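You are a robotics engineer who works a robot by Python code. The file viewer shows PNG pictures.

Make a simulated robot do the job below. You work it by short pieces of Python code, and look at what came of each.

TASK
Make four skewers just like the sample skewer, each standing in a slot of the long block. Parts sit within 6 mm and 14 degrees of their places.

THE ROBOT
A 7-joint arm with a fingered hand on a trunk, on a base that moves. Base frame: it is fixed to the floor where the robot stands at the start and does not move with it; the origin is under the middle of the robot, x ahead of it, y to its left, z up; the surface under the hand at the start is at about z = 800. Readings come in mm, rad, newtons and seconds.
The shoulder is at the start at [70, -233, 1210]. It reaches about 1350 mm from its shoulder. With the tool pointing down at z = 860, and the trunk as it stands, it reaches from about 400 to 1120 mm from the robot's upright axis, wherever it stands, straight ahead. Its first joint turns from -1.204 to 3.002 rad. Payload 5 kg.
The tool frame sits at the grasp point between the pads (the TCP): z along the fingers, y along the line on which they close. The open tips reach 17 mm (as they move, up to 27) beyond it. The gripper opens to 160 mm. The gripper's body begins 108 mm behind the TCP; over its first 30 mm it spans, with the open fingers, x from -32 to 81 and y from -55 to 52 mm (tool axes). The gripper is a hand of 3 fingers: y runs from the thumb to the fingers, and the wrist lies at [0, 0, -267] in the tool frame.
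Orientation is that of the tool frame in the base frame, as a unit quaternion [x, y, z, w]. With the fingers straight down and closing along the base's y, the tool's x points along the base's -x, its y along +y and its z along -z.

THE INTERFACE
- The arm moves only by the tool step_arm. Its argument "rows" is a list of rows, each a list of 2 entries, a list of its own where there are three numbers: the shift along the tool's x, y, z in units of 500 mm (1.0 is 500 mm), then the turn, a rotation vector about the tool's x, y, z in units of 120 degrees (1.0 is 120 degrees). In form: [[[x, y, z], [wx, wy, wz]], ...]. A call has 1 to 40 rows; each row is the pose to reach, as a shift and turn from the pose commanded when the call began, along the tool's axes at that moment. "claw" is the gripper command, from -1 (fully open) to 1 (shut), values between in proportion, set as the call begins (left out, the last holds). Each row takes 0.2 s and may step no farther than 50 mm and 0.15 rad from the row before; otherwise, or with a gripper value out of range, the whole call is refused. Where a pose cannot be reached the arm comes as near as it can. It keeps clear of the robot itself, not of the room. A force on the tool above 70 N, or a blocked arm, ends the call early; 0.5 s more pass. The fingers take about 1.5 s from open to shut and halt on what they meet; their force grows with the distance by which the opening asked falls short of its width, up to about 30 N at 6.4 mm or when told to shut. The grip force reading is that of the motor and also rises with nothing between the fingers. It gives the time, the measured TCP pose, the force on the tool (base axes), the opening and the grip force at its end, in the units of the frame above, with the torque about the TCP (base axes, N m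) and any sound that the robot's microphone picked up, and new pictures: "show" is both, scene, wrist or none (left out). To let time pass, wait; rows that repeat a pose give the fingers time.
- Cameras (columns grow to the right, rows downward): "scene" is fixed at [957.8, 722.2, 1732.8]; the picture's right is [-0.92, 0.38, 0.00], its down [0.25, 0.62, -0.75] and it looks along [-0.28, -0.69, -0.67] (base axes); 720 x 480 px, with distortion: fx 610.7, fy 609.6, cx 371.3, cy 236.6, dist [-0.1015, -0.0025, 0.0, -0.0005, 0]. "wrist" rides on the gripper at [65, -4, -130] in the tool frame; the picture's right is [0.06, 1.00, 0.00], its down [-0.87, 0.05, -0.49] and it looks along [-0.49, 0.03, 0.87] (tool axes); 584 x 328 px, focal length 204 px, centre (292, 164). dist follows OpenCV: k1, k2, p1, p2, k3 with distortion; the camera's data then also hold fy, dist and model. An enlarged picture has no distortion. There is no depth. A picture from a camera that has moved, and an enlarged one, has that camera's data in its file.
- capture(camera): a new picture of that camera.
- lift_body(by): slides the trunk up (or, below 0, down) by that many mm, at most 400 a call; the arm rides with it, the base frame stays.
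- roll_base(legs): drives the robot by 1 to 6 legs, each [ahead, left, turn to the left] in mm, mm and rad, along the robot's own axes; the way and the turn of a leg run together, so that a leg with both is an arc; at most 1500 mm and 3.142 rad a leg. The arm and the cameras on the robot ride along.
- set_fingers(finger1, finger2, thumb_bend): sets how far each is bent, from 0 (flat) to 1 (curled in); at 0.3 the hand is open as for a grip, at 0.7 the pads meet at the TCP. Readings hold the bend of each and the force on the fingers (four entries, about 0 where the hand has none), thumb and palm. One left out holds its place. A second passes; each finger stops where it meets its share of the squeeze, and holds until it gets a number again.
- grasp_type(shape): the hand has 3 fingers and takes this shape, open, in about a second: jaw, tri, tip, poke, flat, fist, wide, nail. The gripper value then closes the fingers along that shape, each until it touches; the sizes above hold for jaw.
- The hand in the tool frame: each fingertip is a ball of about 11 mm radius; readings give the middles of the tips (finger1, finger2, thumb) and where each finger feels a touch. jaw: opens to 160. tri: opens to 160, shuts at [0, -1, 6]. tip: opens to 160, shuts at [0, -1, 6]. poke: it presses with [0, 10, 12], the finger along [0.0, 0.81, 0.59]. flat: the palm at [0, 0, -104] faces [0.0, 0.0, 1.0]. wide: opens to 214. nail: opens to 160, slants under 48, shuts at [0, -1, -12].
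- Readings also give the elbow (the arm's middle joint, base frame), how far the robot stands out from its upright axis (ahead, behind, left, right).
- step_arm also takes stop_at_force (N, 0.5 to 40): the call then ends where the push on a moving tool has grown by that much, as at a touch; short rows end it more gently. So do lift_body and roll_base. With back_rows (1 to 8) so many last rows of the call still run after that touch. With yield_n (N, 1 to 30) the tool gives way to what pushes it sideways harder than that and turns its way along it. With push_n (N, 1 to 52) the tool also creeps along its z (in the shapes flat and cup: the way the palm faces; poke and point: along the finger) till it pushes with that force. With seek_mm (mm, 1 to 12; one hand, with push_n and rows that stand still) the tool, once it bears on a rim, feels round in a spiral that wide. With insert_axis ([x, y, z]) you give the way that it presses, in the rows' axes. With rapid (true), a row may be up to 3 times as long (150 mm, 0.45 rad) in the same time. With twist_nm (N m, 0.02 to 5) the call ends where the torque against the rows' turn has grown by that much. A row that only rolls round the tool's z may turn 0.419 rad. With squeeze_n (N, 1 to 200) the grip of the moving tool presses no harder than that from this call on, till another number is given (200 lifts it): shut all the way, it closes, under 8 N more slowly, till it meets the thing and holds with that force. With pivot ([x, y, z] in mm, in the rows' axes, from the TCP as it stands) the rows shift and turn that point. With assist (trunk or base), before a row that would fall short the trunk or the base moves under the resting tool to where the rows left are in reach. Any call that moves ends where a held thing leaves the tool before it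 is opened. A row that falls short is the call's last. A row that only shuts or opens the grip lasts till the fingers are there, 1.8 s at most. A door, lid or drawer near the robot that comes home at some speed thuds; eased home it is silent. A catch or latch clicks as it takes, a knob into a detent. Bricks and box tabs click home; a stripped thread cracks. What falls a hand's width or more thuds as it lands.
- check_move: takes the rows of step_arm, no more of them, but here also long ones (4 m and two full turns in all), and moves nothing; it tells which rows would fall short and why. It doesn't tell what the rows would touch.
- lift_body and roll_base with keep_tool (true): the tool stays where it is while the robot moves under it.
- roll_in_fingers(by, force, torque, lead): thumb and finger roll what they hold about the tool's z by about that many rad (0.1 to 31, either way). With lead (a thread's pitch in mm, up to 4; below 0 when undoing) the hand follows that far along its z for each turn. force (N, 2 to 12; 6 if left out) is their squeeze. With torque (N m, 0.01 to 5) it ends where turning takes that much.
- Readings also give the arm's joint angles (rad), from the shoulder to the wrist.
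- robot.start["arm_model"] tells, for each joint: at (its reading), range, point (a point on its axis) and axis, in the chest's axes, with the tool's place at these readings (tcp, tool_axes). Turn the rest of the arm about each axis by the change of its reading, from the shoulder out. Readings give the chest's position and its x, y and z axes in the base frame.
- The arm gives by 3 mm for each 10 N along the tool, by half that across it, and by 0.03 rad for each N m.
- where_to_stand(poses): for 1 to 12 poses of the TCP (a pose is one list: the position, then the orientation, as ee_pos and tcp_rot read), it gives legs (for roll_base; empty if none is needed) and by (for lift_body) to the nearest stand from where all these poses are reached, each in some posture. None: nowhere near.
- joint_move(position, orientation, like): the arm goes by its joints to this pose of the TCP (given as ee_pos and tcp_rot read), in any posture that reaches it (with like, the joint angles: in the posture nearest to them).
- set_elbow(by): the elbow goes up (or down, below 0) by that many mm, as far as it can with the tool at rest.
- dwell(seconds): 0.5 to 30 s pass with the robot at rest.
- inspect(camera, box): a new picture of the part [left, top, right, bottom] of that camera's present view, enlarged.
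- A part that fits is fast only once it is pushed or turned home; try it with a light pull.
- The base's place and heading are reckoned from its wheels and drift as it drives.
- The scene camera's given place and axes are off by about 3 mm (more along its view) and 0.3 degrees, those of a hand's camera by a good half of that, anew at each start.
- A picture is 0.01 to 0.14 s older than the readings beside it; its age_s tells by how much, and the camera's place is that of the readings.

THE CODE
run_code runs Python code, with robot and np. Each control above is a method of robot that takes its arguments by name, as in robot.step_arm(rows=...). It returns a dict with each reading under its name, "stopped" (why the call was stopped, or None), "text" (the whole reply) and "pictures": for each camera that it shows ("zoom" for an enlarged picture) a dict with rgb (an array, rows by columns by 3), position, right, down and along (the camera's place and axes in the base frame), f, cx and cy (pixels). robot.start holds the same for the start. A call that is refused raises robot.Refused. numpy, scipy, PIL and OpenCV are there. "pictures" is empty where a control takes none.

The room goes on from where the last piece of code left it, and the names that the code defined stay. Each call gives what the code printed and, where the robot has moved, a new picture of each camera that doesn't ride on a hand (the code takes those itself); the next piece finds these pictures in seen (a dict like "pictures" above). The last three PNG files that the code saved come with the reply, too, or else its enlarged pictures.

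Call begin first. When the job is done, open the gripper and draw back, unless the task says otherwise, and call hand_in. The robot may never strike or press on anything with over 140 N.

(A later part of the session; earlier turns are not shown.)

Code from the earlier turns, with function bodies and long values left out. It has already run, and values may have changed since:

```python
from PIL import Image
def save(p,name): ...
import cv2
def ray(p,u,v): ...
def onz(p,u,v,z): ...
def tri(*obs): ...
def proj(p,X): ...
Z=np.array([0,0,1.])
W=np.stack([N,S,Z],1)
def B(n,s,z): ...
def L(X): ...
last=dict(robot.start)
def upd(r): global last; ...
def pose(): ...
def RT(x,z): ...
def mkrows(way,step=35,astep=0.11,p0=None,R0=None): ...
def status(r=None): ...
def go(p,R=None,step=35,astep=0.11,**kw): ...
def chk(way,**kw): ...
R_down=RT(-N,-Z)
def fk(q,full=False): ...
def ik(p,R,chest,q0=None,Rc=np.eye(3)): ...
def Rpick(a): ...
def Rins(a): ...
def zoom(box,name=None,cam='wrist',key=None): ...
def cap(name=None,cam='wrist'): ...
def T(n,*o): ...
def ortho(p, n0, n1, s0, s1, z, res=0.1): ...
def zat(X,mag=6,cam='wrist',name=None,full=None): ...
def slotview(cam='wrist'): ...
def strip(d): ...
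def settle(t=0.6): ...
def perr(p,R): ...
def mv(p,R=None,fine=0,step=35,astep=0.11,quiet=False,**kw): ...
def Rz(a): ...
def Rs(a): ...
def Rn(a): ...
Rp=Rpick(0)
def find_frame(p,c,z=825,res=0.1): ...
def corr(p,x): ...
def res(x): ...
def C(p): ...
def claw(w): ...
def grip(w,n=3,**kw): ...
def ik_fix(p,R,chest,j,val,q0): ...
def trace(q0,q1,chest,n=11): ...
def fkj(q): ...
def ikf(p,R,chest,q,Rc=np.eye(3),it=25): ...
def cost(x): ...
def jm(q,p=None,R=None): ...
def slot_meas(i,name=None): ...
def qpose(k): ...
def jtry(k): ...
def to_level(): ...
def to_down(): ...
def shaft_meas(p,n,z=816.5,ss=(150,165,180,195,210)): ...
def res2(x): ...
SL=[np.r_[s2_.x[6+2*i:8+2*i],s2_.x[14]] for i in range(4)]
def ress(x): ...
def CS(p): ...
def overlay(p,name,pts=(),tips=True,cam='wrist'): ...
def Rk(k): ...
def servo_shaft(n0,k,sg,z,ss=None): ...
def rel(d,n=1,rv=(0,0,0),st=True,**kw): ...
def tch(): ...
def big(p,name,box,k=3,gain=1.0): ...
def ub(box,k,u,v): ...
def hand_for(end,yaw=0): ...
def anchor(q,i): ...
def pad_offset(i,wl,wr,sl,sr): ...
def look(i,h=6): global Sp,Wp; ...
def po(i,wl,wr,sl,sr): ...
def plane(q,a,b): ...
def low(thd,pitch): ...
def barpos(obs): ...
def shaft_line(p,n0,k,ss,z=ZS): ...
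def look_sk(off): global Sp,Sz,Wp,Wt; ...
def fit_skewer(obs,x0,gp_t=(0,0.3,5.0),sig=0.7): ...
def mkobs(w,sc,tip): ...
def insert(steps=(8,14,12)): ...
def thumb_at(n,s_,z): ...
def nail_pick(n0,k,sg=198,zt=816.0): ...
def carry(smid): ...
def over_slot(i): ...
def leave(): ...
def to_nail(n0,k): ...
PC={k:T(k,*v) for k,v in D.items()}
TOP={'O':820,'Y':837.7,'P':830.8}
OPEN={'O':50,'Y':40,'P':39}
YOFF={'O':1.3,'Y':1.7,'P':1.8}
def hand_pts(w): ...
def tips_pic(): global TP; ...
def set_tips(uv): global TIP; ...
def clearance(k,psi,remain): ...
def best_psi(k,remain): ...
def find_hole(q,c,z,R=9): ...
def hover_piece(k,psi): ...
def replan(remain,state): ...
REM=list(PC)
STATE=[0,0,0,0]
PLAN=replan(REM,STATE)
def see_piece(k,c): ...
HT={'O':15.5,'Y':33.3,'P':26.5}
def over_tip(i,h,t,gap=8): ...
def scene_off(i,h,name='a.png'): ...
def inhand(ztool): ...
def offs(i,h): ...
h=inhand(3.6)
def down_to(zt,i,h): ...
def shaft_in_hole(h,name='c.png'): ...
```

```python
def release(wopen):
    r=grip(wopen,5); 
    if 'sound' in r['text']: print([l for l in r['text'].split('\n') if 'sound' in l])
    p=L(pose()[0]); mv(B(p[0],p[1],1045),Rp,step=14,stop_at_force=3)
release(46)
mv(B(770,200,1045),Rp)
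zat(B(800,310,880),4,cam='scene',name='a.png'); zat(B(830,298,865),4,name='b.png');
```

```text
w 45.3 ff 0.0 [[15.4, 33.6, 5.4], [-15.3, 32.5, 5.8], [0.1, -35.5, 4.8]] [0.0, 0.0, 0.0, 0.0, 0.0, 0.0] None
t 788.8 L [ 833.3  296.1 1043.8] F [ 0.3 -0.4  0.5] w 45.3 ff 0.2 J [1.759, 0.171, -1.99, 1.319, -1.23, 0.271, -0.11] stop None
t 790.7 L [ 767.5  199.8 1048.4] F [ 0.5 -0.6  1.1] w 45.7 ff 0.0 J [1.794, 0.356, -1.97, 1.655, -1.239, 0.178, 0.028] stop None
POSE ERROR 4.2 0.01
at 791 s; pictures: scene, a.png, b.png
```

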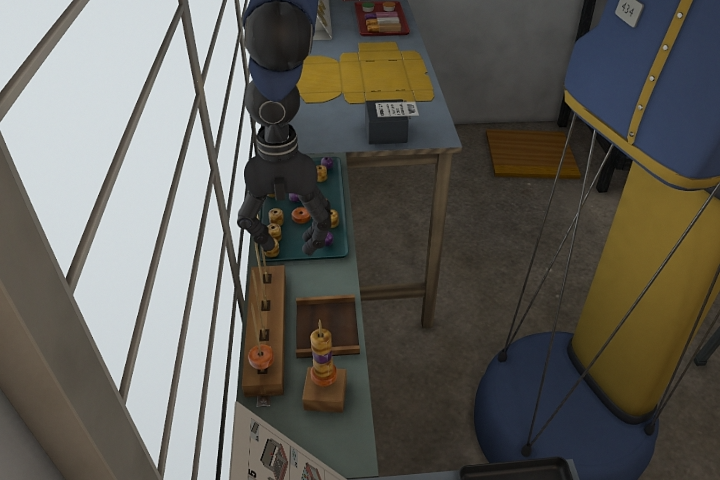

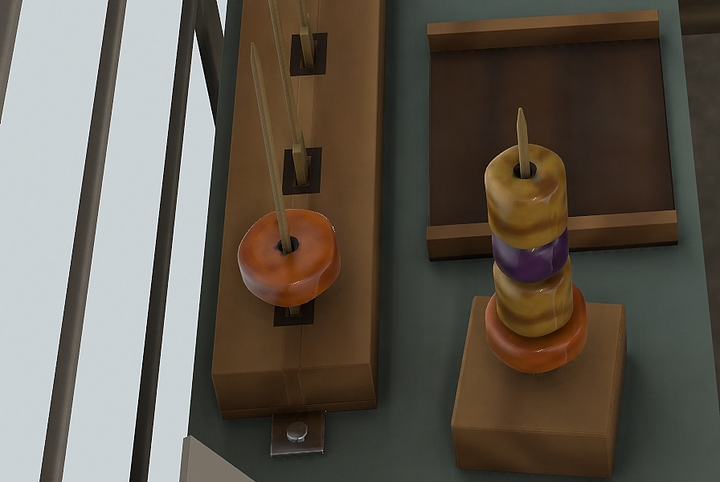

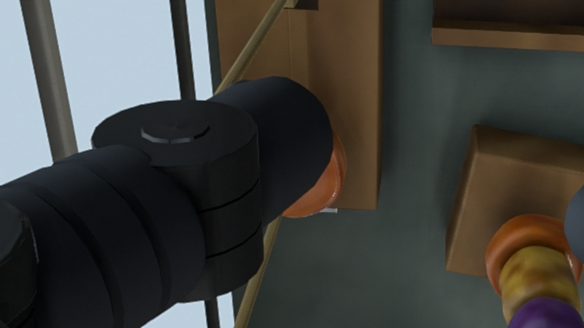

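```python
REM.remove('O3'); STATE[3]=1; PLAN=PLAN[1:]
FLOOR=804.4; GZ={'O':822.8,'Y':835.5,'P':824.0}; BASE=[856.3,871.8,905.1,931.6]
def tip_img(p,i): return ortho(CS(p),SL[i][0]-15,SL[i][0]+15,SL[i][1]-20,SL[i][1]+30,1005.5,0.1).transpose(1,0,2)[:,::-1].copy()
TUV=[(156,188),(161,180),(158,187),(156,189)]
TT=[tip_img(TP[i],i)[TUV[i][1]-20:TUV[i][1]+130,TUV[i][0]-25:TUV[i][0]+45] for i in range(4)]
TIP0=[t.copy() for t in TIP]
def find_tip(i):
    p=zat(W@(SL[i]*[1,1,0]+[0,0,1003]),6,cam='scene'); im=tip_img(p,i)
    m=cv2.matchTemplate(im[...,1].astype(np.float32),TT[i][...,1].astype(np.float32),cv2.TM_CCOEFF_NORMED); _,sc_,_,(x,y)=cv2.minMaxLoc(m)
    u,v=x+25,y+20; TIP[i]=np.array([SL[i][0]+(150-u)*0.1,SL[i][1]+(v-200)*0.1,1005.5])
    cv2.drawMarker(im,(u,v),(0,0,255),cv2.MARKER_CROSS,16,1); print('  tip',i,(TIP[i]-TIP0[i]).round(1)[:2],round(sc_,2)); return im,sc_
def pick(k,psi,gz=None,wopen=None):
    t=k[0]; R=Rz(psi)@R_down; gz=gz or GZ[t]
    p=L(pose()[0])
    if p[1]>0:
        if p[0]>785: mv(B(770,p[1]-10,1045),Rp,quiet=True)
        mv(B(765,-70,1030),Rp,quiet=True)
    if abs(last['width']-(wopen or OPEN[t]))>1.5: grip(wopen or OPEN[t],5,squeeze_n=7)
    c,z,vis=hover_piece(k,psi); c,z=see_piece(k,PC[k])
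    mv(W@np.r_[c[:2],TOP[t]+22]-R@[0,YOFF[t],0],R,step=8,stop_at_force=3,quiet=True); assert not last['stopped']
    c,z=see_piece(k,c)
    mv(W@np.r_[c[:2],gz-(3 if t=='O' else 0)]-R@[0,YOFF[t],0],R,step=3,stop_at_force=2.5)
    assert pose()[0][2]<gz+2.5,'stopped high'
    c,z=see_piece(k,c); P0,R0=pose(); e=R0.T@(W@c-P0); print('  piece in tool',e.round(1)); assert abs(e[0])<3.5 and abs(e[1]-YOFF[t])<4
    grip(0,8,squeeze_n=7); tch(); zg=pose()[0][2]
    assert last.get('touch') and len(last['touch'])==3 and last['width']>15
    rel([0,0,14],n=3,stop_at_force=5); tch(); assert last.get('touch') and len(last['touch'])==3
    return inhand(zg-(TOP[t]-0.7))
def align(i,h,t):
    im,sc_=find_tip(i); Image.fromarray(im).save('c.png'); assert sc_>0.7
    over_tip(i,h,t); assert not last['stopped'] and last.get('touch')
    h=inhand(h[2])
    for _ in range(4):
        o=offs(i,h); assert np.abs(o).max()<7
        if np.abs(o).max()<0.9: break
        rel([-o[0]*0.8,-o[1]*0.8,0])
    return h
k,psi,i,lev=PLAN[0]
h=pick(k,psi); h=align(i,h,k[0])
```

```text
POSE ERROR 4.2 0.0
w 40.1 ff 0.1 [[14.9, 30.6, 6.4], [-14.2, 29.9, 5.9], [0.6, -32.0, 4.4]] [0.1, 0.1, 0.1, 0.0, 0.0, 0.1] None
t 801.9 L [ 714.6 -307.1  867.6] F [ 0.3 -0.1  0.2] w 40.1 ff 0.0 J [1.665, 1.201, -2.159, 1.951, -1.1, -0.162, -0.471] stop None
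hole [ 713.8 -308.   837. ] d [ 1.5 -0.1] 1.26
  hole [ 713.8 -308.   837. ] d [ 1.5 -0.1] 1.26
  hole [ 712.5 -307.1  837. ] d [-1.4  0.9] 1.27
t 806.0 L [ 715.2 -306.9  835.7] F [ 0.8  0.  -0.1] w 40.1 ff 0.1 J [1.607, 1.185, -2.159, 1.915, -1.04, -0.164, -0.497] stop None
  hole [ 713.8 -306.8  837. ] d [1.4 0.3] 1.28
  piece in tool [-0.   1.4 -1.3]
w 22.7 ff 5.6 [[15.8, 23.2, 6.3], [-14.8, 21.8, 5.6], [0.7, -22.9, 5.0]] [2.6, 1.8, 0.1, 0.0, 4.7, 0.1] None
   w 22.7 ff 5.6 [2.6, 1.8, 0.1, 0.0, 4.7, 0.1] touch [[10.7, 16.3, 6.2], [-9.6, 14.8, 5.9], [1.3, -13.3, 4.9]]
t 809.9 L [ 712.8 -306.7  850.8] F [ 0.6 -0.5 -1.5] w 22.7 ff 4.5 J [1.625, 1.197, -2.147, 1.929, -1.066, -0.159, -0.492] stop None
   w 22.7 ff 4.5 [2.6, 1.8, 0.1, 0.0, 4.6, 0.0] touch [[9.7, 16.0, 6.7], [-9.4, 15.1, 6.1], [0.7, -13.8, 4.5]]
  in hand [ 1.4  1.7 -1.2] [0.7 1.8 0.2] 1.26
  tip 3 [-2.  -0.1] 0.96
t 825.4 L [ 830.1  297.  1047.9] F [ 0.8  0.4 -0.4] w 22.5 ff 7.5 J [1.78, 0.15, -2.025, 1.316, -1.218, 0.305, -0.099] stop None
   w 22.5 ff 7.5 [3.6, 2.2, 0.0, 0.1, 5.8, 0.0] touch [[10.4, 16.8, 6.3], [-10.1, 13.5, 6.0], [1.6, -12.8, 4.7]]
  in hand [0.1 2.5 0.2] [-0.1  2.6  0.6] 1.24
  scene hole [ 825.6  293.7 1047.3] vs reading [-1.9 -3.4] off tip [-2.4 -2.8] 1.06
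  offset [-2.4 -1.7]
t 826.3 L [ 831.4  298.  1048. ] F [-0.2  0.4 -1.3] w 22.5 ff 7.1 J [1.778, 0.147, -2.026, 1.307, -1.218, 0.307, -0.103] stop None
  scene hole [ 827.1  295.3 1047.4] vs reading [-1.7 -2.8] off tip [-0.9 -1.2] 1.05
  offset [-0.9 -0.3]
at 826 s; pictures: scene, c.png, b.png, a.png
```

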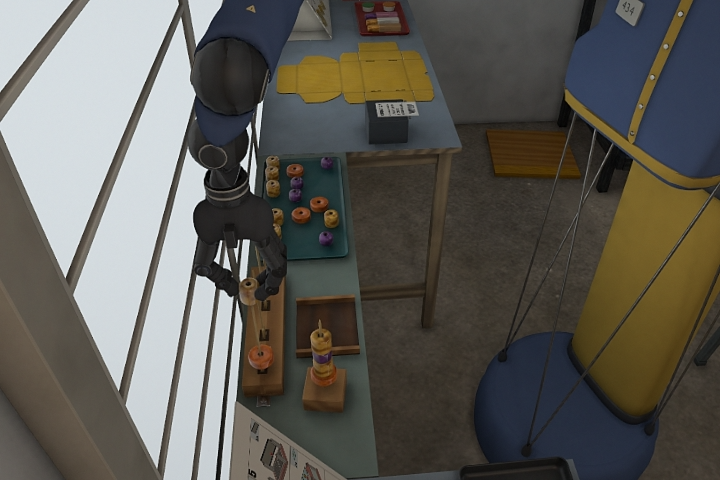

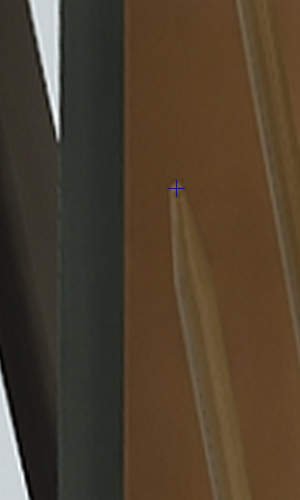

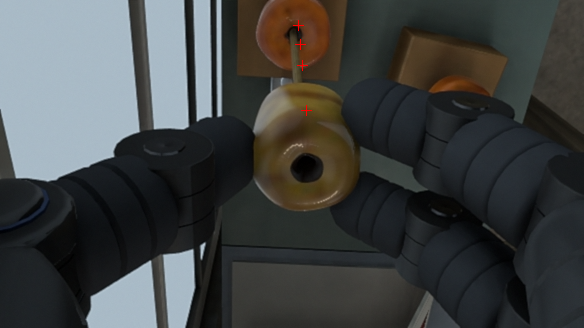

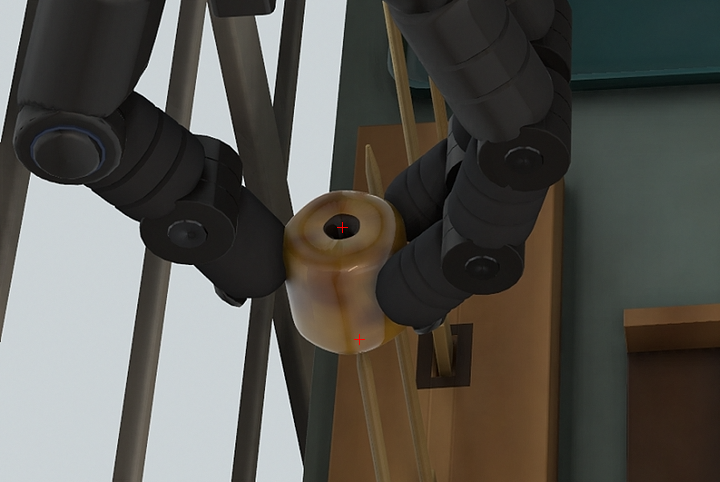

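```python
def thread(i,h,t,lev):
    zbot=h[2]+HT[t]-0.7           # tool z of the piece's underside
    r=rel([0,0,-24],n=10,stop_at_force=2); tch()
    if r['stopped']: print('CAUGHT AT THE TIP'); return False
    p=L(pose()[0]); zc=BASE[lev]+zbot; zt=max(zc-3,906.5)
    lean=(TIP0[i]-TIP[i])[:2]*(p[2]-zt-8)/190
    r=rel([lean[0],lean[1],zt+8-p[2]],n=int((p[2]-zt-8)/4)+1,stop_at_force=2.5); tch()
    if r['stopped']: print('STOPPED ON THE WAY; contact expected at',zc); return False
    if lev==0:
        dn=shaft_in_hole(h)
    else: dn=0
    p=L(pose()[0]); r=rel([np.clip(dn,-2,2)*0.8 if abs(dn)>0.6 else 0,0,zt-p[2]],n=5,stop_at_force=2); tch(); print('  contact expected at',round(zc,1))
    if lev==0: shaft_in_hole(h)
    return True
def finish(i,t):
    release({'O':46,'Y':34,'P':33}[t])
    mv(B(770,min(SL[i][1],150)-60,1045),Rp,quiet=True)
    zat(B(800,max(SL[i][1],150),900),3.2,cam='scene',name='a.png')
def done(k,i):
    global PLAN
    REM.remove(k); STATE[i]+=1; PLAN=[p for p in PLAN if p[0]!=k]
if thread(i,h,k[0],lev): finish(i,k[0]); done(k,i)
```

```text
t 829.2 L [ 832.4  297.7 1023.1] F [ 0.4 -0.4 -1. ] w 22.5 ff 6.7 J [1.751, 0.145, -2.033, 1.297, -1.203, 0.288, -0.106] stop None
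   w 22.5 ff 6.7 [3.6, 2.2, 0.0, 0.1, 5.9, 0.0] touch [[9.2, 15.8, 6.7], [-9.8, 13.7, 5.3], [1.2, -13.2, 4.7]]
t 835.7 L [834.2 298.4 913.9] F [ 0.1 -1.  -0.2] w 22.5 ff 7.1 J [1.616, 0.113, -2.075, 1.208, -1.122, 0.213, -0.138] stop None
   w 22.5 ff 7.1 [3.7, 2.1, 0.1, 0.0, 5.8, 0.1] touch [[9.6, 15.9, 6.3], [-10.2, 13.3, 5.5], [0.4, -13.0, 5.1]]
t 837.8 L [832.8 298.8 907.6] F [1.  0.5 0.4] w 22.5 ff 6.9 J [1.632, 0.108, -2.1, 1.216, -1.103, 0.232, -0.122] stop None
   w 22.5 ff 6.9 [4.4, 2.0, 0.1, 0.0, 6.2, 0.0] touch [[9.8, 15.2, 6.0], [-9.9, 13.3, 6.2], [1.1, -13.4, 5.2]]
  contact expected at 905.0
w 32.6 ff 0.0 [[15.5, 26.8, 6.2], [-14.7, 26.7, 6.0], [-0.8, -28.8, 4.5]] [0.0, 0.0, 0.1, 0.0, 0.0, 0.0] None
t 846.2 L [ 833.1  298.8 1047.3] F [0.3 0.1 0.1] w 32.6 ff 0.0 J [1.785, 0.152, -2.03, 1.314, -1.204, 0.307, -0.093] stop None
at 849 s; pictures: scene, a.png
```

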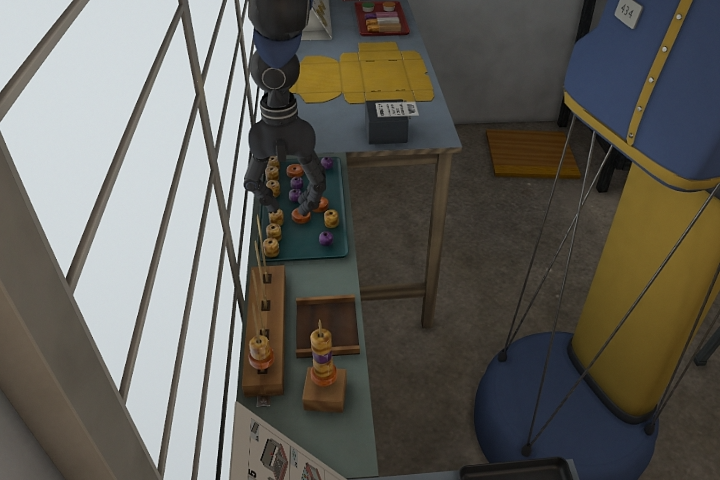

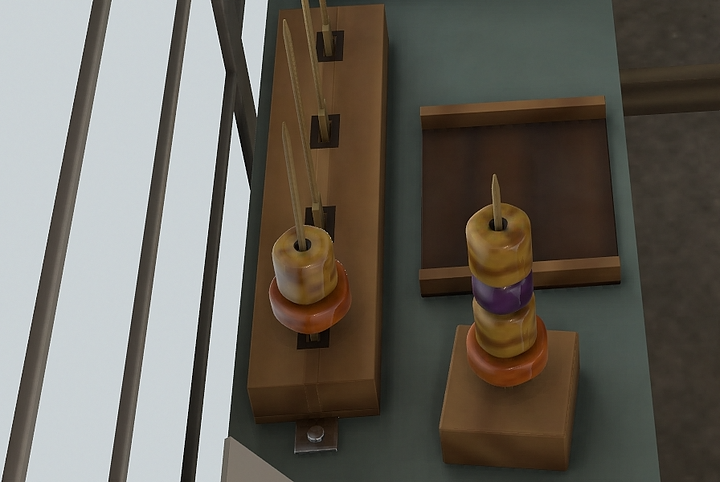

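```python
k,psi,i,lev=PLAN[0]; print(PLAN[0])
h=pick(k,psi); h=align(i,h,k[0])
```

```text
('P1', 25, 3, 2)
w 38.6 ff 0.0 [[14.9, 29.0, 6.2], [-15.1, 30.0, 5.9], [-0.4, -30.9, 4.0]] [0.0, 0.0, 0.1, 0.0, 0.0, 0.1] None
t 861.5 L [707.1 -61.4 867.4] F [-0.1  0.5 -0.5] w 38.6 ff 0.0 J [1.625, 0.778, -2.121, 1.948, -1.08, -0.154, 0.991] stop None
hole [707.5 -60.  830.1] d [1.4 0.3] 1.22
  hole [707.5 -60.  830.1] d [1.4 0.3] 1.22
  hole [707.5 -59.6 830.1] d [0.  0.5] 1.24
t 866.0 L [710.2 -63.  824. ] F [-0.2 -0.2 -0.5] w 38.6 ff 0.2 J [1.559, 0.764, -2.122, 1.895, -1.035, -0.185, 0.956] stop None
  hole [706.5 -59.7 830.1] d [-1.  -0.1] 1.26
  piece in tool [ 2.   4.6 -6.1]
w 21.8 ff 4.9 [[15.0, 24.7, 6.2], [-14.8, 20.2, 6.4], [-0.1, -22.2, 4.2]] [4.2, 0.6, 0.0, 0.0, 4.1, 0.0] None
   w 21.8 ff 4.9 [4.2, 0.6, 0.0, 0.0, 4.1, 0.0] touch [[12.2, 16.8, 6.0], [-9.8, 14.8, 6.0], [0.1, -11.6, 4.8]]
t 869.7 L [708.5 -62.8 838.6] F [ 0.5 -0.3  0.3] w 21.8 ff 5.2 J [1.587, 0.768, -2.129, 1.913, -1.045, -0.171, 0.97] stop None
   w 21.8 ff 5.2 [4.2, 0.6, 0.0, 0.1, 4.2, 0.0] touch [[11.7, 16.6, 6.8], [-10.6, 14.8, 6.1], [-0.1, -12.5, 4.7]]
  in hand [ 0.8  4.  -6.1] [ 0.3  4.1 -5.2] 1.26
  tip 3 [-3.8  0. ] 0.93
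t 883.2 L [ 829.4  295.5 1034.1] F [-0.1 -0.4 -0.4] w 21.8 ff 4.9 J [1.784, 0.157, -2.032, 1.328, -1.203, 0.298, -0.089] stop None
   w 21.8 ff 4.9 [3.4, 0.9, 0.1, 0.0, 3.6, 0.0] touch [[12.2, 15.7, 5.6], [-9.7, 15.2, 6.5], [0.1, -12.0, 5.3]]
  in hand [-1.5  3.3 -5.2] [-1.1  3.2 -6. ] 0.86
  scene hole [ 824.3  292.9 1040.1] vs reading [-1.9 -3.6] off tip [-1.9 -3.7] 0.68
  offset [-1.9 -2.5]
t 884.2 L [ 831.4  297.1 1034.6] F [ 0.   0.2 -0.4] w 21.8 ff 5.0 J [1.782, 0.154, -2.033, 1.321, -1.203, 0.302, -0.093] stop None
  scene hole [ 825.7  295.1 1040.6] vs reading [-2.5 -3.1] off tip [-0.5 -1.6] 0.67
  offset [-0.5 -0.6]
at 884 s; pictures: scene, c.png, b.png, a.png
```

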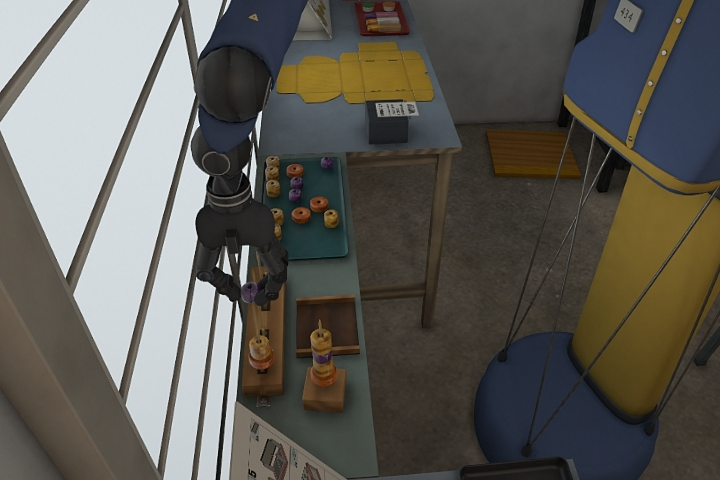

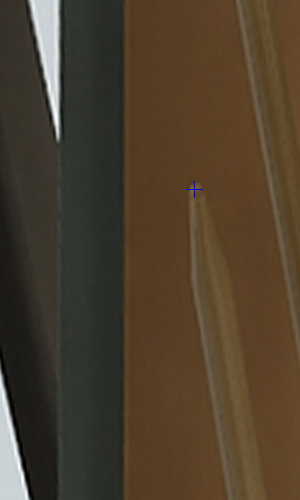

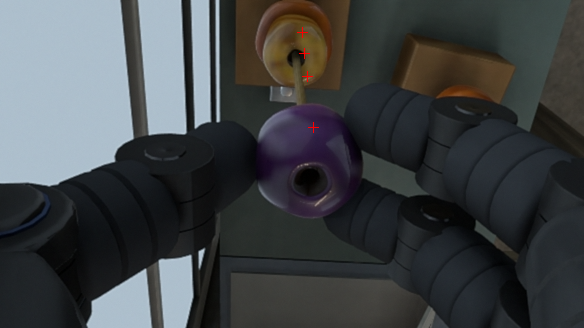

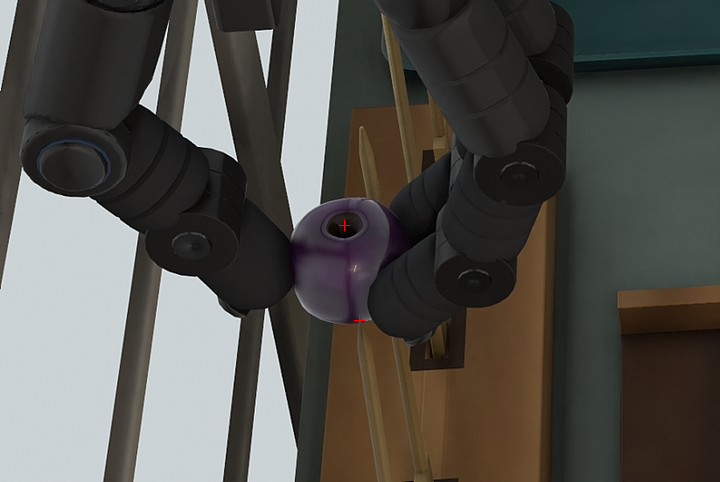

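```python
if thread(i,h,k[0],lev): finish(i,k[0]); done(k,i)
else: zat(pose()[0],5,cam='scene',name='a.png'); zat(pose()[0],2.5,name='b.png')
```

```text
t 887.2 L [ 830.6  300.  1009.8] F [ 0.  -0.7  0.9] w 21.5 ff 4.5 J [1.752, 0.147, -2.039, 1.307, -1.187, 0.281, -0.094] stop None
   w 21.5 ff 4.5 [3.3, 1.0, 0.0, 0.0, 3.6, 0.0] touch [[12.0, 15.6, 6.2], [-10.2, 15.6, 6.3], [-1.1, -11.7, 5.2]]
t 892.1 L [832.3 298.6 931.9] F [0.1 0.3 0. ] w 21.5 ff 5.0 J [1.667, 0.126, -2.079, 1.255, -1.124, 0.234, -0.11] stop None
   w 21.5 ff 5.0 [3.4, 1.0, 0.0, 0.0, 3.6, 0.0] touch [[12.4, 16.4, 6.0], [-9.9, 15.4, 6.3], [-2.0, -11.8, 4.9]]
STOP stopped in row 4: the force on the tool changed by as much as was asked; the commanded pos
t 893.4 L [832.6 298.5 926. ] F [ 0.8 -0.3  0.1] w 21.7 ff 5.5 J [1.662, 0.126, -2.079, 1.251, -1.121, 0.23, -0.112] stop stopped in row 4: the force on the tool changed by as much as was asked; the commanded pose now lies on the row's line, as far along as the tool got
   w 21.7 ff 5.5 [3.7, 1.5, 0.1, 0.1, 4.1, 0.1] touch [[10.6, 14.7, 5.9], [-9.9, 14.7, 5.4], [-2.5, -12.0, 5.3]]
  contact expected at 924.9
w 32.1 ff 0.0 [[14.8, 27.2, 5.8], [-15.2, 27.3, 7.2], [-0.4, -29.5, 4.9]] [0.1, 0.0, 0.0, 0.1, 0.0, 0.0] None
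t 901.1 L [ 833.3  299.7 1046.3] F [ 0.3 -0.  -0.4] w 32.1 ff 0.0 J [1.789, 0.154, -2.021, 1.314, -1.216, 0.309, -0.091] stop None
at 903 s; pictures: scene, a.png
```

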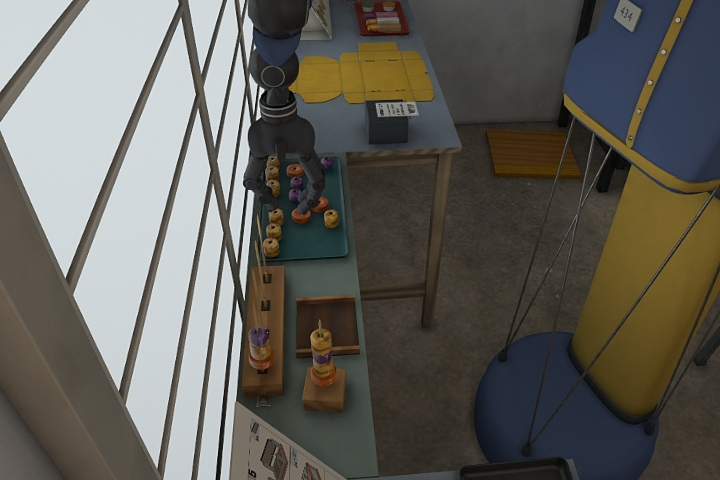

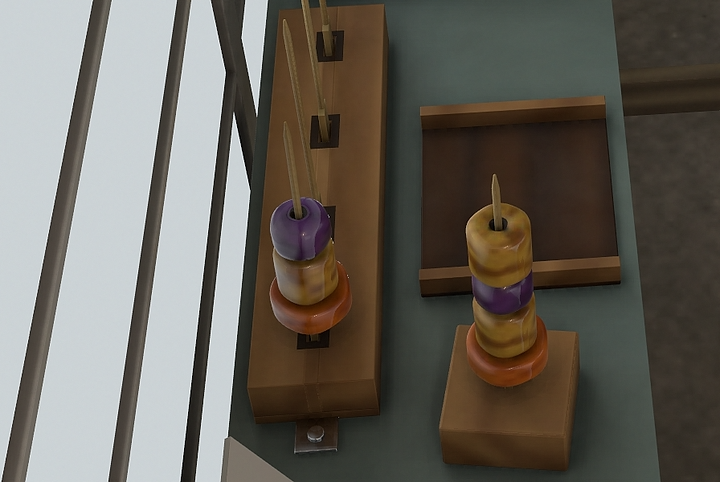

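```python
def cycle():
    global k,psi,i,lev,h
    k,psi,i,lev=PLAN[0]; print('=====',PLAN[0])
    h=pick(k,psi); h=align(i,h,k[0])
    if thread(i,h,k[0],lev): finish(i,k[0]); done(k,i); return True
    zat(pose()[0],5,cam='scene',name='a.png'); zat(pose()[0],2.5,name='b.png'); return False
cycle()
```

```text
===== ('Y7', 0, 3, 3)
POSE ERROR 5.9 0.009
w 38.2 ff 0.1 [[15.0, 30.4, 5.9], [-15.5, 29.9, 6.9], [0.3, -32.5, 4.8]] [0.1, 0.1, 0.0, 0.0, 0.0, 0.1] None
t 915.7 L [ 690.8 -127.8  869.7] F [-0.   0.1 -0.3] w 38.3 ff 0.1 J [1.576, 0.909, -2.082, 1.995, -1.11, -0.208, 1.339] stop None
hole [ 691.6 -124.7  837. ] d [0.1 0.2] 1.33
  hole [ 691.6 -124.7  837. ] d [0.1 0.2] 1.32
  hole [ 692.3 -125.6  837. ] d [ 0.8 -0.9] 1.34
t 920.0 L [ 692.9 -128.5  834.4] F [0.5 0.8 0.5] w 38.3 ff 0.0 J [1.522, 0.897, -2.082, 1.95, -1.068, -0.223, 1.306] stop None
  hole [ 691.4 -125.4  837. ] d [-0.9  0.2] 1.36
  piece in tool [ 1.4  3.1 -2.6]
w 21.4 ff 7.3 [[14.7, 22.4, 5.3], [-14.6, 21.6, 6.1], [-0.1, -22.3, 4.2]] [3.1, 3.9, 0.1, 0.0, 6.7, 0.0] None
   w 21.4 ff 7.3 [3.1, 3.9, 0.1, 0.0, 6.7, 0.0] touch [[9.0, 16.6, 6.3], [-10.9, 15.2, 6.2], [1.4, -13.4, 4.6]]
t 923.6 L [ 692.3 -126.9  850.1] F [ 1.1 -0.4 -0.5] w 21.4 ff 6.6 J [1.538, 0.906, -2.072, 1.967, -1.089, -0.215, 1.318] stop None
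   w 21.4 ff 6.6 [3.2, 4.0, 0.0, 0.1, 6.7, 0.1] touch [[9.1, 17.4, 5.3], [-11.2, 15.0, 5.7], [1.3, -12.6, 4.7]]
  in hand [ 1.2  3.9 -2.8] [ 0.6  4.  -1.6] 1.32
  tip 3 [-4.5  0. ] 0.92
t 938.2 L [ 830.   298.4 1045. ] F [ 0.5 -0.2 -0.7] w 21.7 ff 7.5 J [1.768, 0.155, -2.021, 1.321, -1.21, 0.284, -0.093] stop None
   w 21.7 ff 7.5 [3.2, 3.7, 0.0, 0.0, 6.3, 0.0] touch [[9.2, 15.3, 6.1], [-11.0, 15.6, 5.9], [0.0, -13.1, 4.9]]
  in hand [-0.2  1.6 -1.6] [-0.3  1.7 -1.4] 1.2
  scene hole [ 824.9  297.1 1046.4] vs reading [-3.5 -1.6] off tip [-0.6  0.5] 1.05
  offset [-0.6  0.9]
t 941.1 L [ 829.1  298.4 1020.6] F [ 0.6  0.2 -0.3] w 21.8 ff 7.5 J [1.742, 0.152, -2.028, 1.311, -1.194, 0.265, -0.094] stop None
   w 21.8 ff 7.5 [4.2, 3.6, 0.0, 0.0, 7.1, 0.0] touch [[8.7, 17.9, 5.5], [-11.0, 15.4, 5.5], [1.3, -12.3, 4.9]]
t 944.8 L [830.2 297.3 966.8] F [ 1.1 -0.7 -0.6] w 21.8 ff 6.7 J [1.677, 0.141, -2.046, 1.278, -1.157, 0.225, -0.108] stop None
   w 21.8 ff 6.7 [4.1, 3.6, 0.0, 0.1, 7.1, 0.1] touch [[9.1, 16.6, 5.9], [-11.6, 15.2, 6.1], [0.5, -11.4, 4.7]]
STOP stopped in row 4: the force on the tool changed by as much as was asked; the commanded pos
t 946.1 L [829.9 297.8 967. ] F [ 0.6 -0.   0.8] w 21.9 ff 7.1 J [1.677, 0.141, -2.044, 1.278, -1.157, 0.223, -0.108] stop stopped in row 4: the force on the tool changed by as much as was asked; the commanded pose now lies on the row's line, as far along as the tool got
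   w 21.9 ff 7.1 [4.0, 3.5, 0.0, 0.0, 6.9, 0.0] touch [[8.4, 17.5, 6.2], [-11.1, 15.4, 5.6], [1.4, -11.7, 5.6]]
  contact expected at 962.8
w 32.9 ff 0.0 [[15.1, 28.4, 5.9], [-14.9, 27.7, 8.0], [-0.1, -28.6, 4.7]] [0.0, 0.0, 0.1, 0.0, 0.0, 0.0] None
t 952.4 L [ 830.8  296.9 1045.5] F [ 0.  -0.1 -0.3] w 32.9 ff 0.1 J [1.759, 0.161, -1.997, 1.314, -1.232, 0.272, -0.106] stop None
at 955 s; pictures: scene, c.png, b.png, a.png
```

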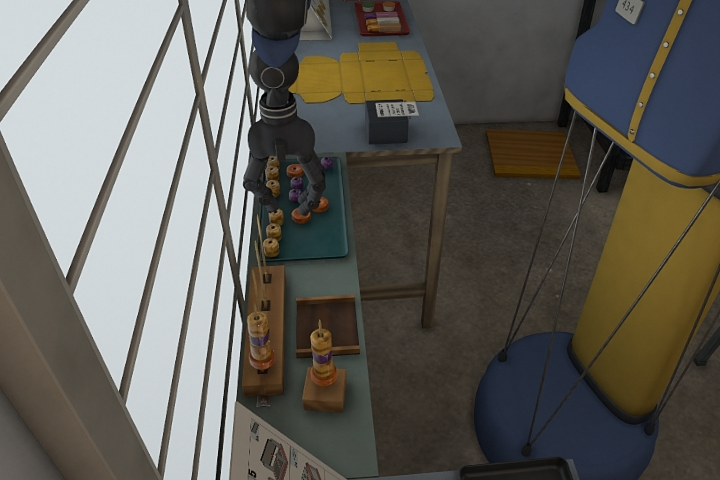

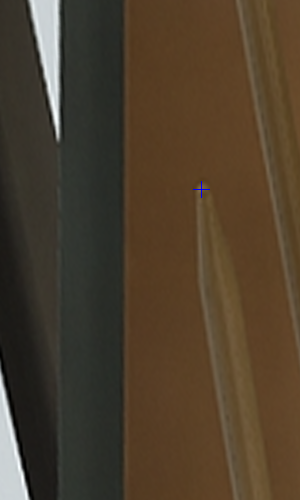

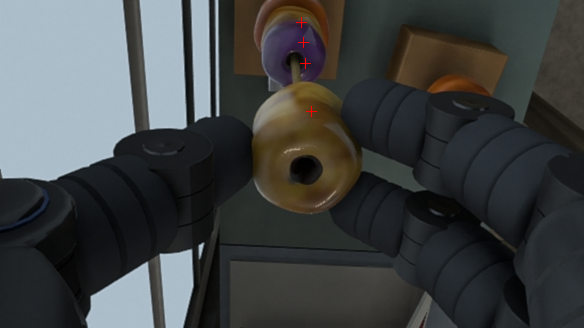

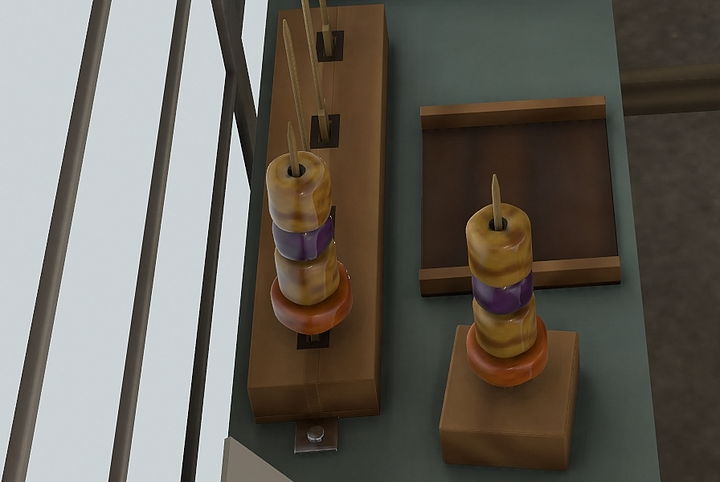

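```python
settle(1.5); f=cap(); P0,R0=pose()
CAMR=R0.T@np.stack([f['right'],f['down'],f['along']],1); CAMP=R0.T@(f['position']-P0); print(CAMP.round(2),CAMR.round(3))
def tool_of(p):
    R=np.stack([p['right'],p['down'],p['along']],1)@CAMR.T; return p['position']-R@CAMP,R
def inhand(ztool):
    z=zat(pose()[0],2.5); P0,R0=tool_of(z); c2,sc_,vis=find_hole(C(z),L(P0),P0[2]-ztool); h=R0.T@(W@c2-P0); assert sc_>0.5
    o=R0.T@(C(z)['position']-P0); d=h-o; h2=o+d*(-0.2-o[0])/d[0]
    hh=h+(h2-h)*0.3; print('  in hand',h.round(1),hh.round(1),round(sc_,2),'pose diff',L(P0-pose()[0]).round(1)); return hh
cycle()
```

```text
[  66.3    -2.13 -130.4 ] [[ 0.062 -0.87  -0.49 ]
 [ 0.998  0.054  0.03 ]
 [ 0.001 -0.491  0.871]]
===== ('O2', 55, 2, 0)
w 48.6 ff 0.1 [[15.1, 36.7, 6.1], [-14.9, 36.3, 7.3], [0.1, -36.4, 4.4]] [0.0, 0.1, 0.1, 0.0, 0.1, 0.0] None
t 967.0 L [ 762.9 -155.   869.1] F [-0.1  0.5  0. ] w 48.7 ff 0.0 J [1.639, 0.899, -2.157, 1.843, -1.049, -0.101, 0.255] stop None
hole [ 763.2 -152.2  819.3] d [1.2 2.1] 1.14
  hole [ 763.2 -152.2  819.3] d [1.2 2.1] 1.14
  hole [ 762.6 -152.5  819.3] d [-0.6 -0.3] 1.17
STOPPED stopped in row 8: the force on the tool changed by as much as was asked; the commanded pose now lies on the row's line, as far along as the tool got
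t 971.4 L [ 763.9 -153.8  825. ] F [ 0.1 -0.6 -0.3] w 49.0 ff 0.1 J [1.585, 0.873, -2.176, 1.796, -0.988, -0.124, 0.234] stop stopped in row 8: the force on the tool changed by as much as was asked; the commanded pose now lies on the row's line, as far along as the tool got
  hole [ 763.4 -151.4  819.3] d [0.8 1.1] 1.18
  piece in tool [-1.6  1.8  5.7]
w 35.4 ff 7.3 [[15.6, 29.6, 5.3], [-14.4, 28.8, 6.6], [-0.6, -28.7, 5.3]] [3.0, 3.4, 0.0, 0.0, 6.4, 0.0] None
   w 35.4 ff 7.3 [3.0, 3.4, 0.0, 0.0, 6.4, 0.0] touch [[12.1, 21.1, 6.6], [-9.2, 22.7, 5.7], [-0.5, -18.9, 5.4]]
t 975.2 L [ 763.8 -153.1  837.5] F [ 0.1  0.3 -0.3] w 35.4 ff 6.9 J [1.602, 0.88, -2.168, 1.812, -1.011, -0.119, 0.243] stop None
   w 35.4 ff 6.9 [3.1, 3.4, 0.0, 0.0, 6.5, 0.1] touch [[12.6, 21.0, 5.5], [-9.4, 22.4, 6.6], [-1.4, -19.6, 4.9]]
  in hand [0.1 4.3 5.6] [0.  4.3 5.8] 1.21 pose diff [ 2.4  1.6 -0.9]
  tip 2 [0. 0.] 1.0
t 987.9 L [ 833.3  222.9 1035.6] F [-0.1  0.7 -0.9] w 35.6 ff 7.3 J [1.754, 0.288, -2.0, 1.44, -1.225, 0.218, -0.112] stop None
   w 35.6 ff 7.3 [3.8, 3.3, 0.1, 0.1, 6.9, 0.0] touch [[11.9, 20.6, 6.3], [-8.5, 21.9, 6.2], [-1.0, -18.8, 4.7]]
  in hand [0.3 3.7 5.8] [0.1 3.7 6.1] 1.05 pose diff [ 1.   0.5 -0.5]
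  scene hole [ 829.8  218.2 1029.5] vs reading [ 0.2 -4.6] off tip [ 0.  -4.1] 0.78
  offset [ 0.  -2.5]
t 989.2 L [ 833.8  224.2 1037. ] F [ 0.2  0.3 -0.2] w 35.6 ff 6.9 J [1.754, 0.284, -2.0, 1.436, -1.225, 0.22, -0.112] stop None
  scene hole [ 829.6  219.9 1030.9] vs reading [-0.5 -4.1] off tip [-0.1 -2.4] 1.09
  offset [-0.1 -1. ]
t 990.0 L [ 833.8  224.2 1037. ] F [ 0.2 -0.6  0.3] w 35.6 ff 7.1 J [1.754, 0.284, -2.0, 1.436, -1.225, 0.22, -0.112] stop None
  scene hole [ 829.6  219.9 1030.9] vs reading [-0.5 -4.1] off tip [-0.1 -2.4] 1.09
  offset [-0.1 -1. ]
t 990.8 L [ 833.8  224.2 1037. ] F [-0.5  0.9 -0.3] w 35.6 ff 7.4 J [1.754, 0.284, -2.0, 1.436, -1.225, 0.22, -0.112] stop None
  scene hole [ 829.6  219.9 1030.9] vs reading [-0.5 -4.1] off tip [-0.1 -2.4] 1.08
  offset [-0.1 -1. ]
t 992.0 L [ 834.1  225.9 1035.4] F [ 0.7 -0.2  0.1] w 35.6 ff 7.0 J [1.752, 0.281, -2.0, 1.431, -1.225, 0.22, -0.113] stop None
t 994.8 L [ 833.5  225.1 1011.6] F [ 0.2  0.1 -0.1] w 35.6 ff 7.2 J [1.724, 0.279, -2.007, 1.421, -1.208, 0.199, -0.117] stop None
   w 35.6 ff 7.2 [3.9, 3.3, 0.0, 0.0, 6.9, 0.0] touch [[11.1, 20.6, 6.4], [-9.1, 22.0, 5.6], [-1.2, -19.7, 4.1]]
t 1000.7 L [834.7 227.5 914.7] F [-0.3  0.6 -1.2] w 35.6 ff 7.0 J [1.609, 0.25, -2.046, 1.346, -1.129, 0.133, -0.147] stop None
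   w 35.6 ff 7.0 [4.0, 3.2, 0.1, 0.0, 6.7, 0.0] touch [[13.3, 20.6, 5.4], [-8.7, 22.5, 5.9], [-0.6, -18.3, 5.3]]
  shaft minus hole, n: [ 5.6  5.6  5.6 -1.4 -0.9]
t 1002.6 L [835.5 227.8 906.5] F [ 0.2 -0.2 -0.7] w 35.6 ff 6.6 J [1.599, 0.246, -2.049, 1.332, -1.122, 0.129, -0.154] stop None
   w 35.6 ff 6.6 [4.0, 3.1, 0.0, 0.0, 6.7, 0.1] touch [[11.6, 20.4, 6.8], [-8.4, 22.4, 5.7], [-1.2, -18.9, 4.4]]
  contact expected at 877.2
  shaft minus hole, n: [ 5.1  5.1  5.  -2.4 -2.9]
w 46.0 ff 0.0 [[15.1, 33.7, 5.9], [-14.9, 33.4, 6.2], [-0.7, -34.5, 4.7]] [0.0, 0.0, 0.0, 0.0, 0.0, 0.0] None
t 1010.9 L [ 835.9  226.2 1044.8] F [0.8 0.4 0.1] w 45.2 ff 0.1 J [1.758, 0.29, -1.99, 1.436, -1.227, 0.223, -0.12] stop None
at 1013 s; pictures: scene, b.png, c.png, a.png
```

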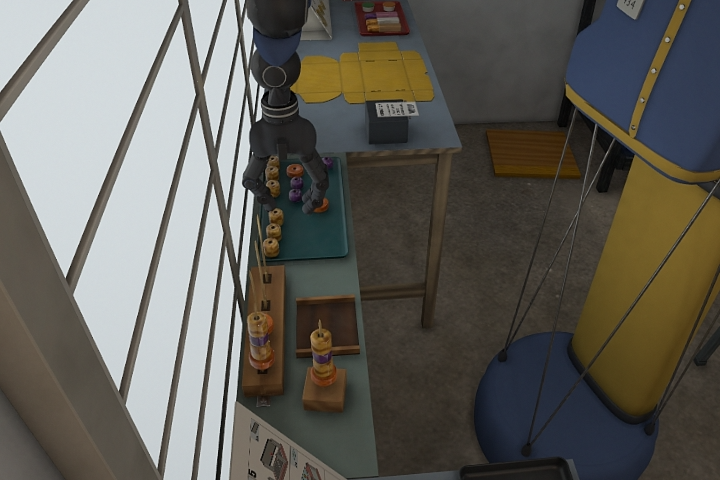

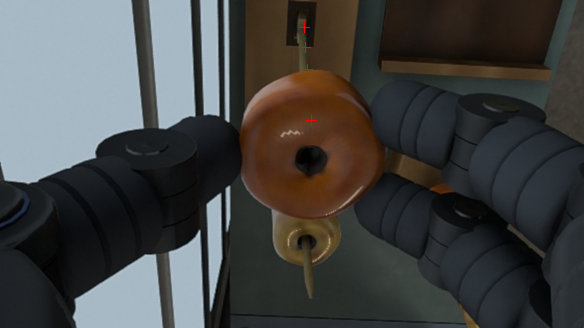

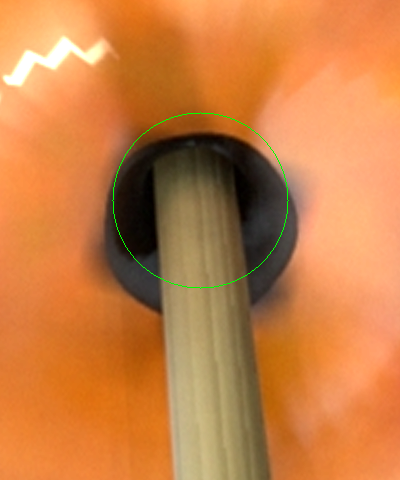

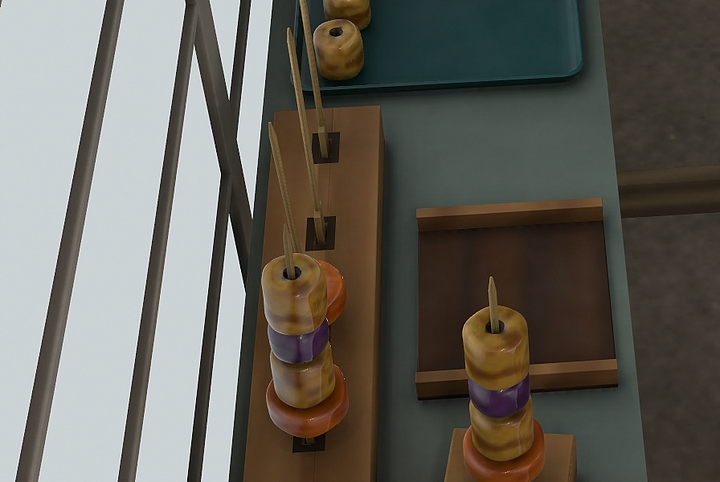

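```python
CAMP=np.array([65,-4,-130.])
def shaft_in_hole(h,name='c.png'):
    z=zat(pose()[0]+Z*8,4); P0,R0=tool_of(z); X=L(P0+R0@h); q=C(z)
    im=ortho(q,X[0]-10,X[0]+10,X[1]-10,X[1]+14,X[2],0.05).astype(np.float32)
    vis=np.clip(im*2,0,255).astype(np.uint8).transpose(1,0,2)[:,::-1].copy(); cv2.circle(vis,(200,200),88,(0,255,0),1); Image.fromarray(vis).save(name)
    out=[]
    for dz in (16,19,22,25,28):
        im=ortho(q,X[0]-9,X[0]+9,X[1]-0.6,X[1]+0.6,X[2]+dz,0.05).astype(float).mean(1)
        f=im[:,1]/(im[:,0]+5); f=np.convolve(f,np.r_[-np.ones(20),np.ones(80)/2,-np.ones(20)],'same'); f[:60]=f[-60:]=-99
        out.append(np.argmax(f)*0.05-9)
    print('  shaft minus hole, n:',np.round(out,1)); return float(np.median(out)) if np.ptp(out)<1 else 0.0
def align(i,h,t):
    im,sc_=find_tip(i); Image.fromarray(im).save('c.png'); assert sc_>0.7
    over_tip(i,h,t); assert not last['stopped'] and last.get('touch')
    h=inhand(h[2])
    for _ in range(3):
        o=offs(i,h); assert np.abs(o).max()<7
        if np.abs(o).max()<1.15: break
        rel([-o[0]*0.85,-o[1]*0.85,0])
    return h
cycle()
```

```text
===== ('Y3', 125, 2, 1)
w 41.4 ff 0.1 [[15.7, 30.5, 6.0], [-14.9, 30.0, 5.7], [-0.1, -32.3, 4.8]] [0.0, 0.1, 0.0, 0.0, 0.0, 0.1] None
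t 1023.5 L [ 821.3 -138.1  868.6] F [ 0.7  0.2 -0.3] w 41.8 ff 0.1 J [1.62, 0.829, -2.145, 1.689, -1.033, -0.035, -1.031] stop None
hole [ 820.8 -138.3  837. ] d [1.5 1.7] 1.2
  hole [ 820.8 -138.3  837. ] d [1.5 1.7] 1.2
  hole [ 821.  -137.7  837. ] d [0.1 0.6] 1.18
t 1027.5 L [ 822.4 -136.8  835.7] F [0.1 0.1 0.3] w 41.8 ff 0.1 J [1.592, 0.808, -2.169, 1.662, -0.988, -0.042, -1.037] stop None
  hole [ 820.5 -137.9  837. ] d [-0.5 -0.2] 1.2
  piece in tool [-0.2  2.2 -1.3]
w 25.6 ff 6.4 [[14.9, 22.5, 6.0], [-15.0, 20.6, 6.4], [0.6, -24.3, 3.9]] [2.0, 2.8, 0.0, 0.0, 4.6, 0.0] None
   w 25.6 ff 6.4 [2.0, 2.8, 0.0, 0.0, 4.6, 0.0] touch [[9.8, 15.9, 5.7], [-9.1, 13.2, 5.9], [2.3, -14.1, 4.0]]
t 1031.4 L [ 821.3 -137.5  848.7] F [ 0.1  0.6 -0.4] w 24.9 ff 7.1 J [1.609, 0.815, -2.162, 1.676, -1.007, -0.037, -1.031] stop None
   w 24.9 ff 7.1 [2.8, 3.1, 0.1, 0.0, 5.6, 0.0] touch [[10.3, 15.9, 6.2], [-9.1, 13.4, 6.0], [2.3, -14.9, 5.5]]
  in hand [ 0.5  0.9 -1.4] [ 0.3  0.9 -1. ] 1.19 pose diff [-0.8  0.2  0.5]
  tip 2 [5.1 0.3] 0.93
t 1045.2 L [ 837.7  223.4 1047.1] F [ 0.1  0.3 -0.1] w 23.0 ff 4.4 J [1.765, 0.284, -2.002, 1.429, -1.23, 0.232, -0.12] stop None
   w 23.0 ff 4.4 [2.5, 2.1, 0.0, 0.0, 4.2, 0.1] touch [[9.4, 15.4, 6.3], [-9.0, 13.7, 6.6], [2.7, -14.2, 4.9]]
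  in hand [ 0.5  1.1 -1. ] [ 0.3  1.1 -0.6] 1.17 pose diff [-0.2 -0.5  0.3]
  scene hole [ 833.8  220.5 1047.7] vs reading [-2.9 -2.6] off tip [-1.1 -2. ] 1.08
  offset [-1.1 -1.2]
t 1046.3 L [ 838.6  224.5 1046.4] F [-0.  -0.9 -0.2] w 23.0 ff 5.2 J [1.765, 0.281, -2.002, 1.424, -1.23, 0.234, -0.124] stop None
  scene hole [ 834.9  221.3 1047. ] vs reading [-2.6 -2.9] off tip [ 0.1 -1.2] 1.07
  offset [ 0.1 -0.3]
t 1049.2 L [ 837.4  225.3 1021.8] F [-0.4  0.9 -1.2] w 23.0 ff 5.0 J [1.737, 0.278, -2.009, 1.417, -1.213, 0.211, -0.126] stop None
   w 23.0 ff 5.0 [2.6, 2.3, 0.0, 0.1, 4.2, 0.0] touch [[9.9, 16.0, 6.3], [-8.9, 14.1, 7.4], [2.1, -13.6, 6.0]]
t 1055.8 L [835.8 224.7 916. ] F [ 0.1 -0.6 -0.6] w 24.3 ff 5.8 J [1.607, 0.25, -2.049, 1.342, -1.126, 0.133, -0.154] stop None
   w 24.3 ff 5.8 [2.6, 2.8, 0.1, 0.0, 4.5, 0.0] touch [[10.2, 15.9, 6.2], [-9.3, 13.5, 5.4], [1.7, -14.3, 5.3]]
t 1057.8 L [834.7 225.5 906.9] F [-0.5  0.2 -0.3] w 24.4 ff 5.8 J [1.595, 0.246, -2.053, 1.333, -1.119, 0.127, -0.157] stop None
   w 24.4 ff 5.8 [2.6, 2.8, 0.1, 0.0, 4.6, 0.1] touch [[10.0, 16.3, 5.2], [-8.9, 13.9, 5.0], [1.6, -14.3, 4.9]]
  contact expected at 903.8
w 34.2 ff 0.1 [[15.4, 27.4, 5.3], [-14.7, 28.4, 7.0], [0.1, -29.2, 4.5]] [0.0, 0.0, 0.0, 0.1, 0.1, 0.1] None
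t 1066.0 L [ 836.   224.3 1043.5] F [ 0.7  0.7 -0.6] w 34.2 ff 0.0 J [1.752, 0.291, -1.984, 1.435, -1.232, 0.216, -0.122] stop None
at 1068 s; pictures: scene, c.png, b.png, a.png
```

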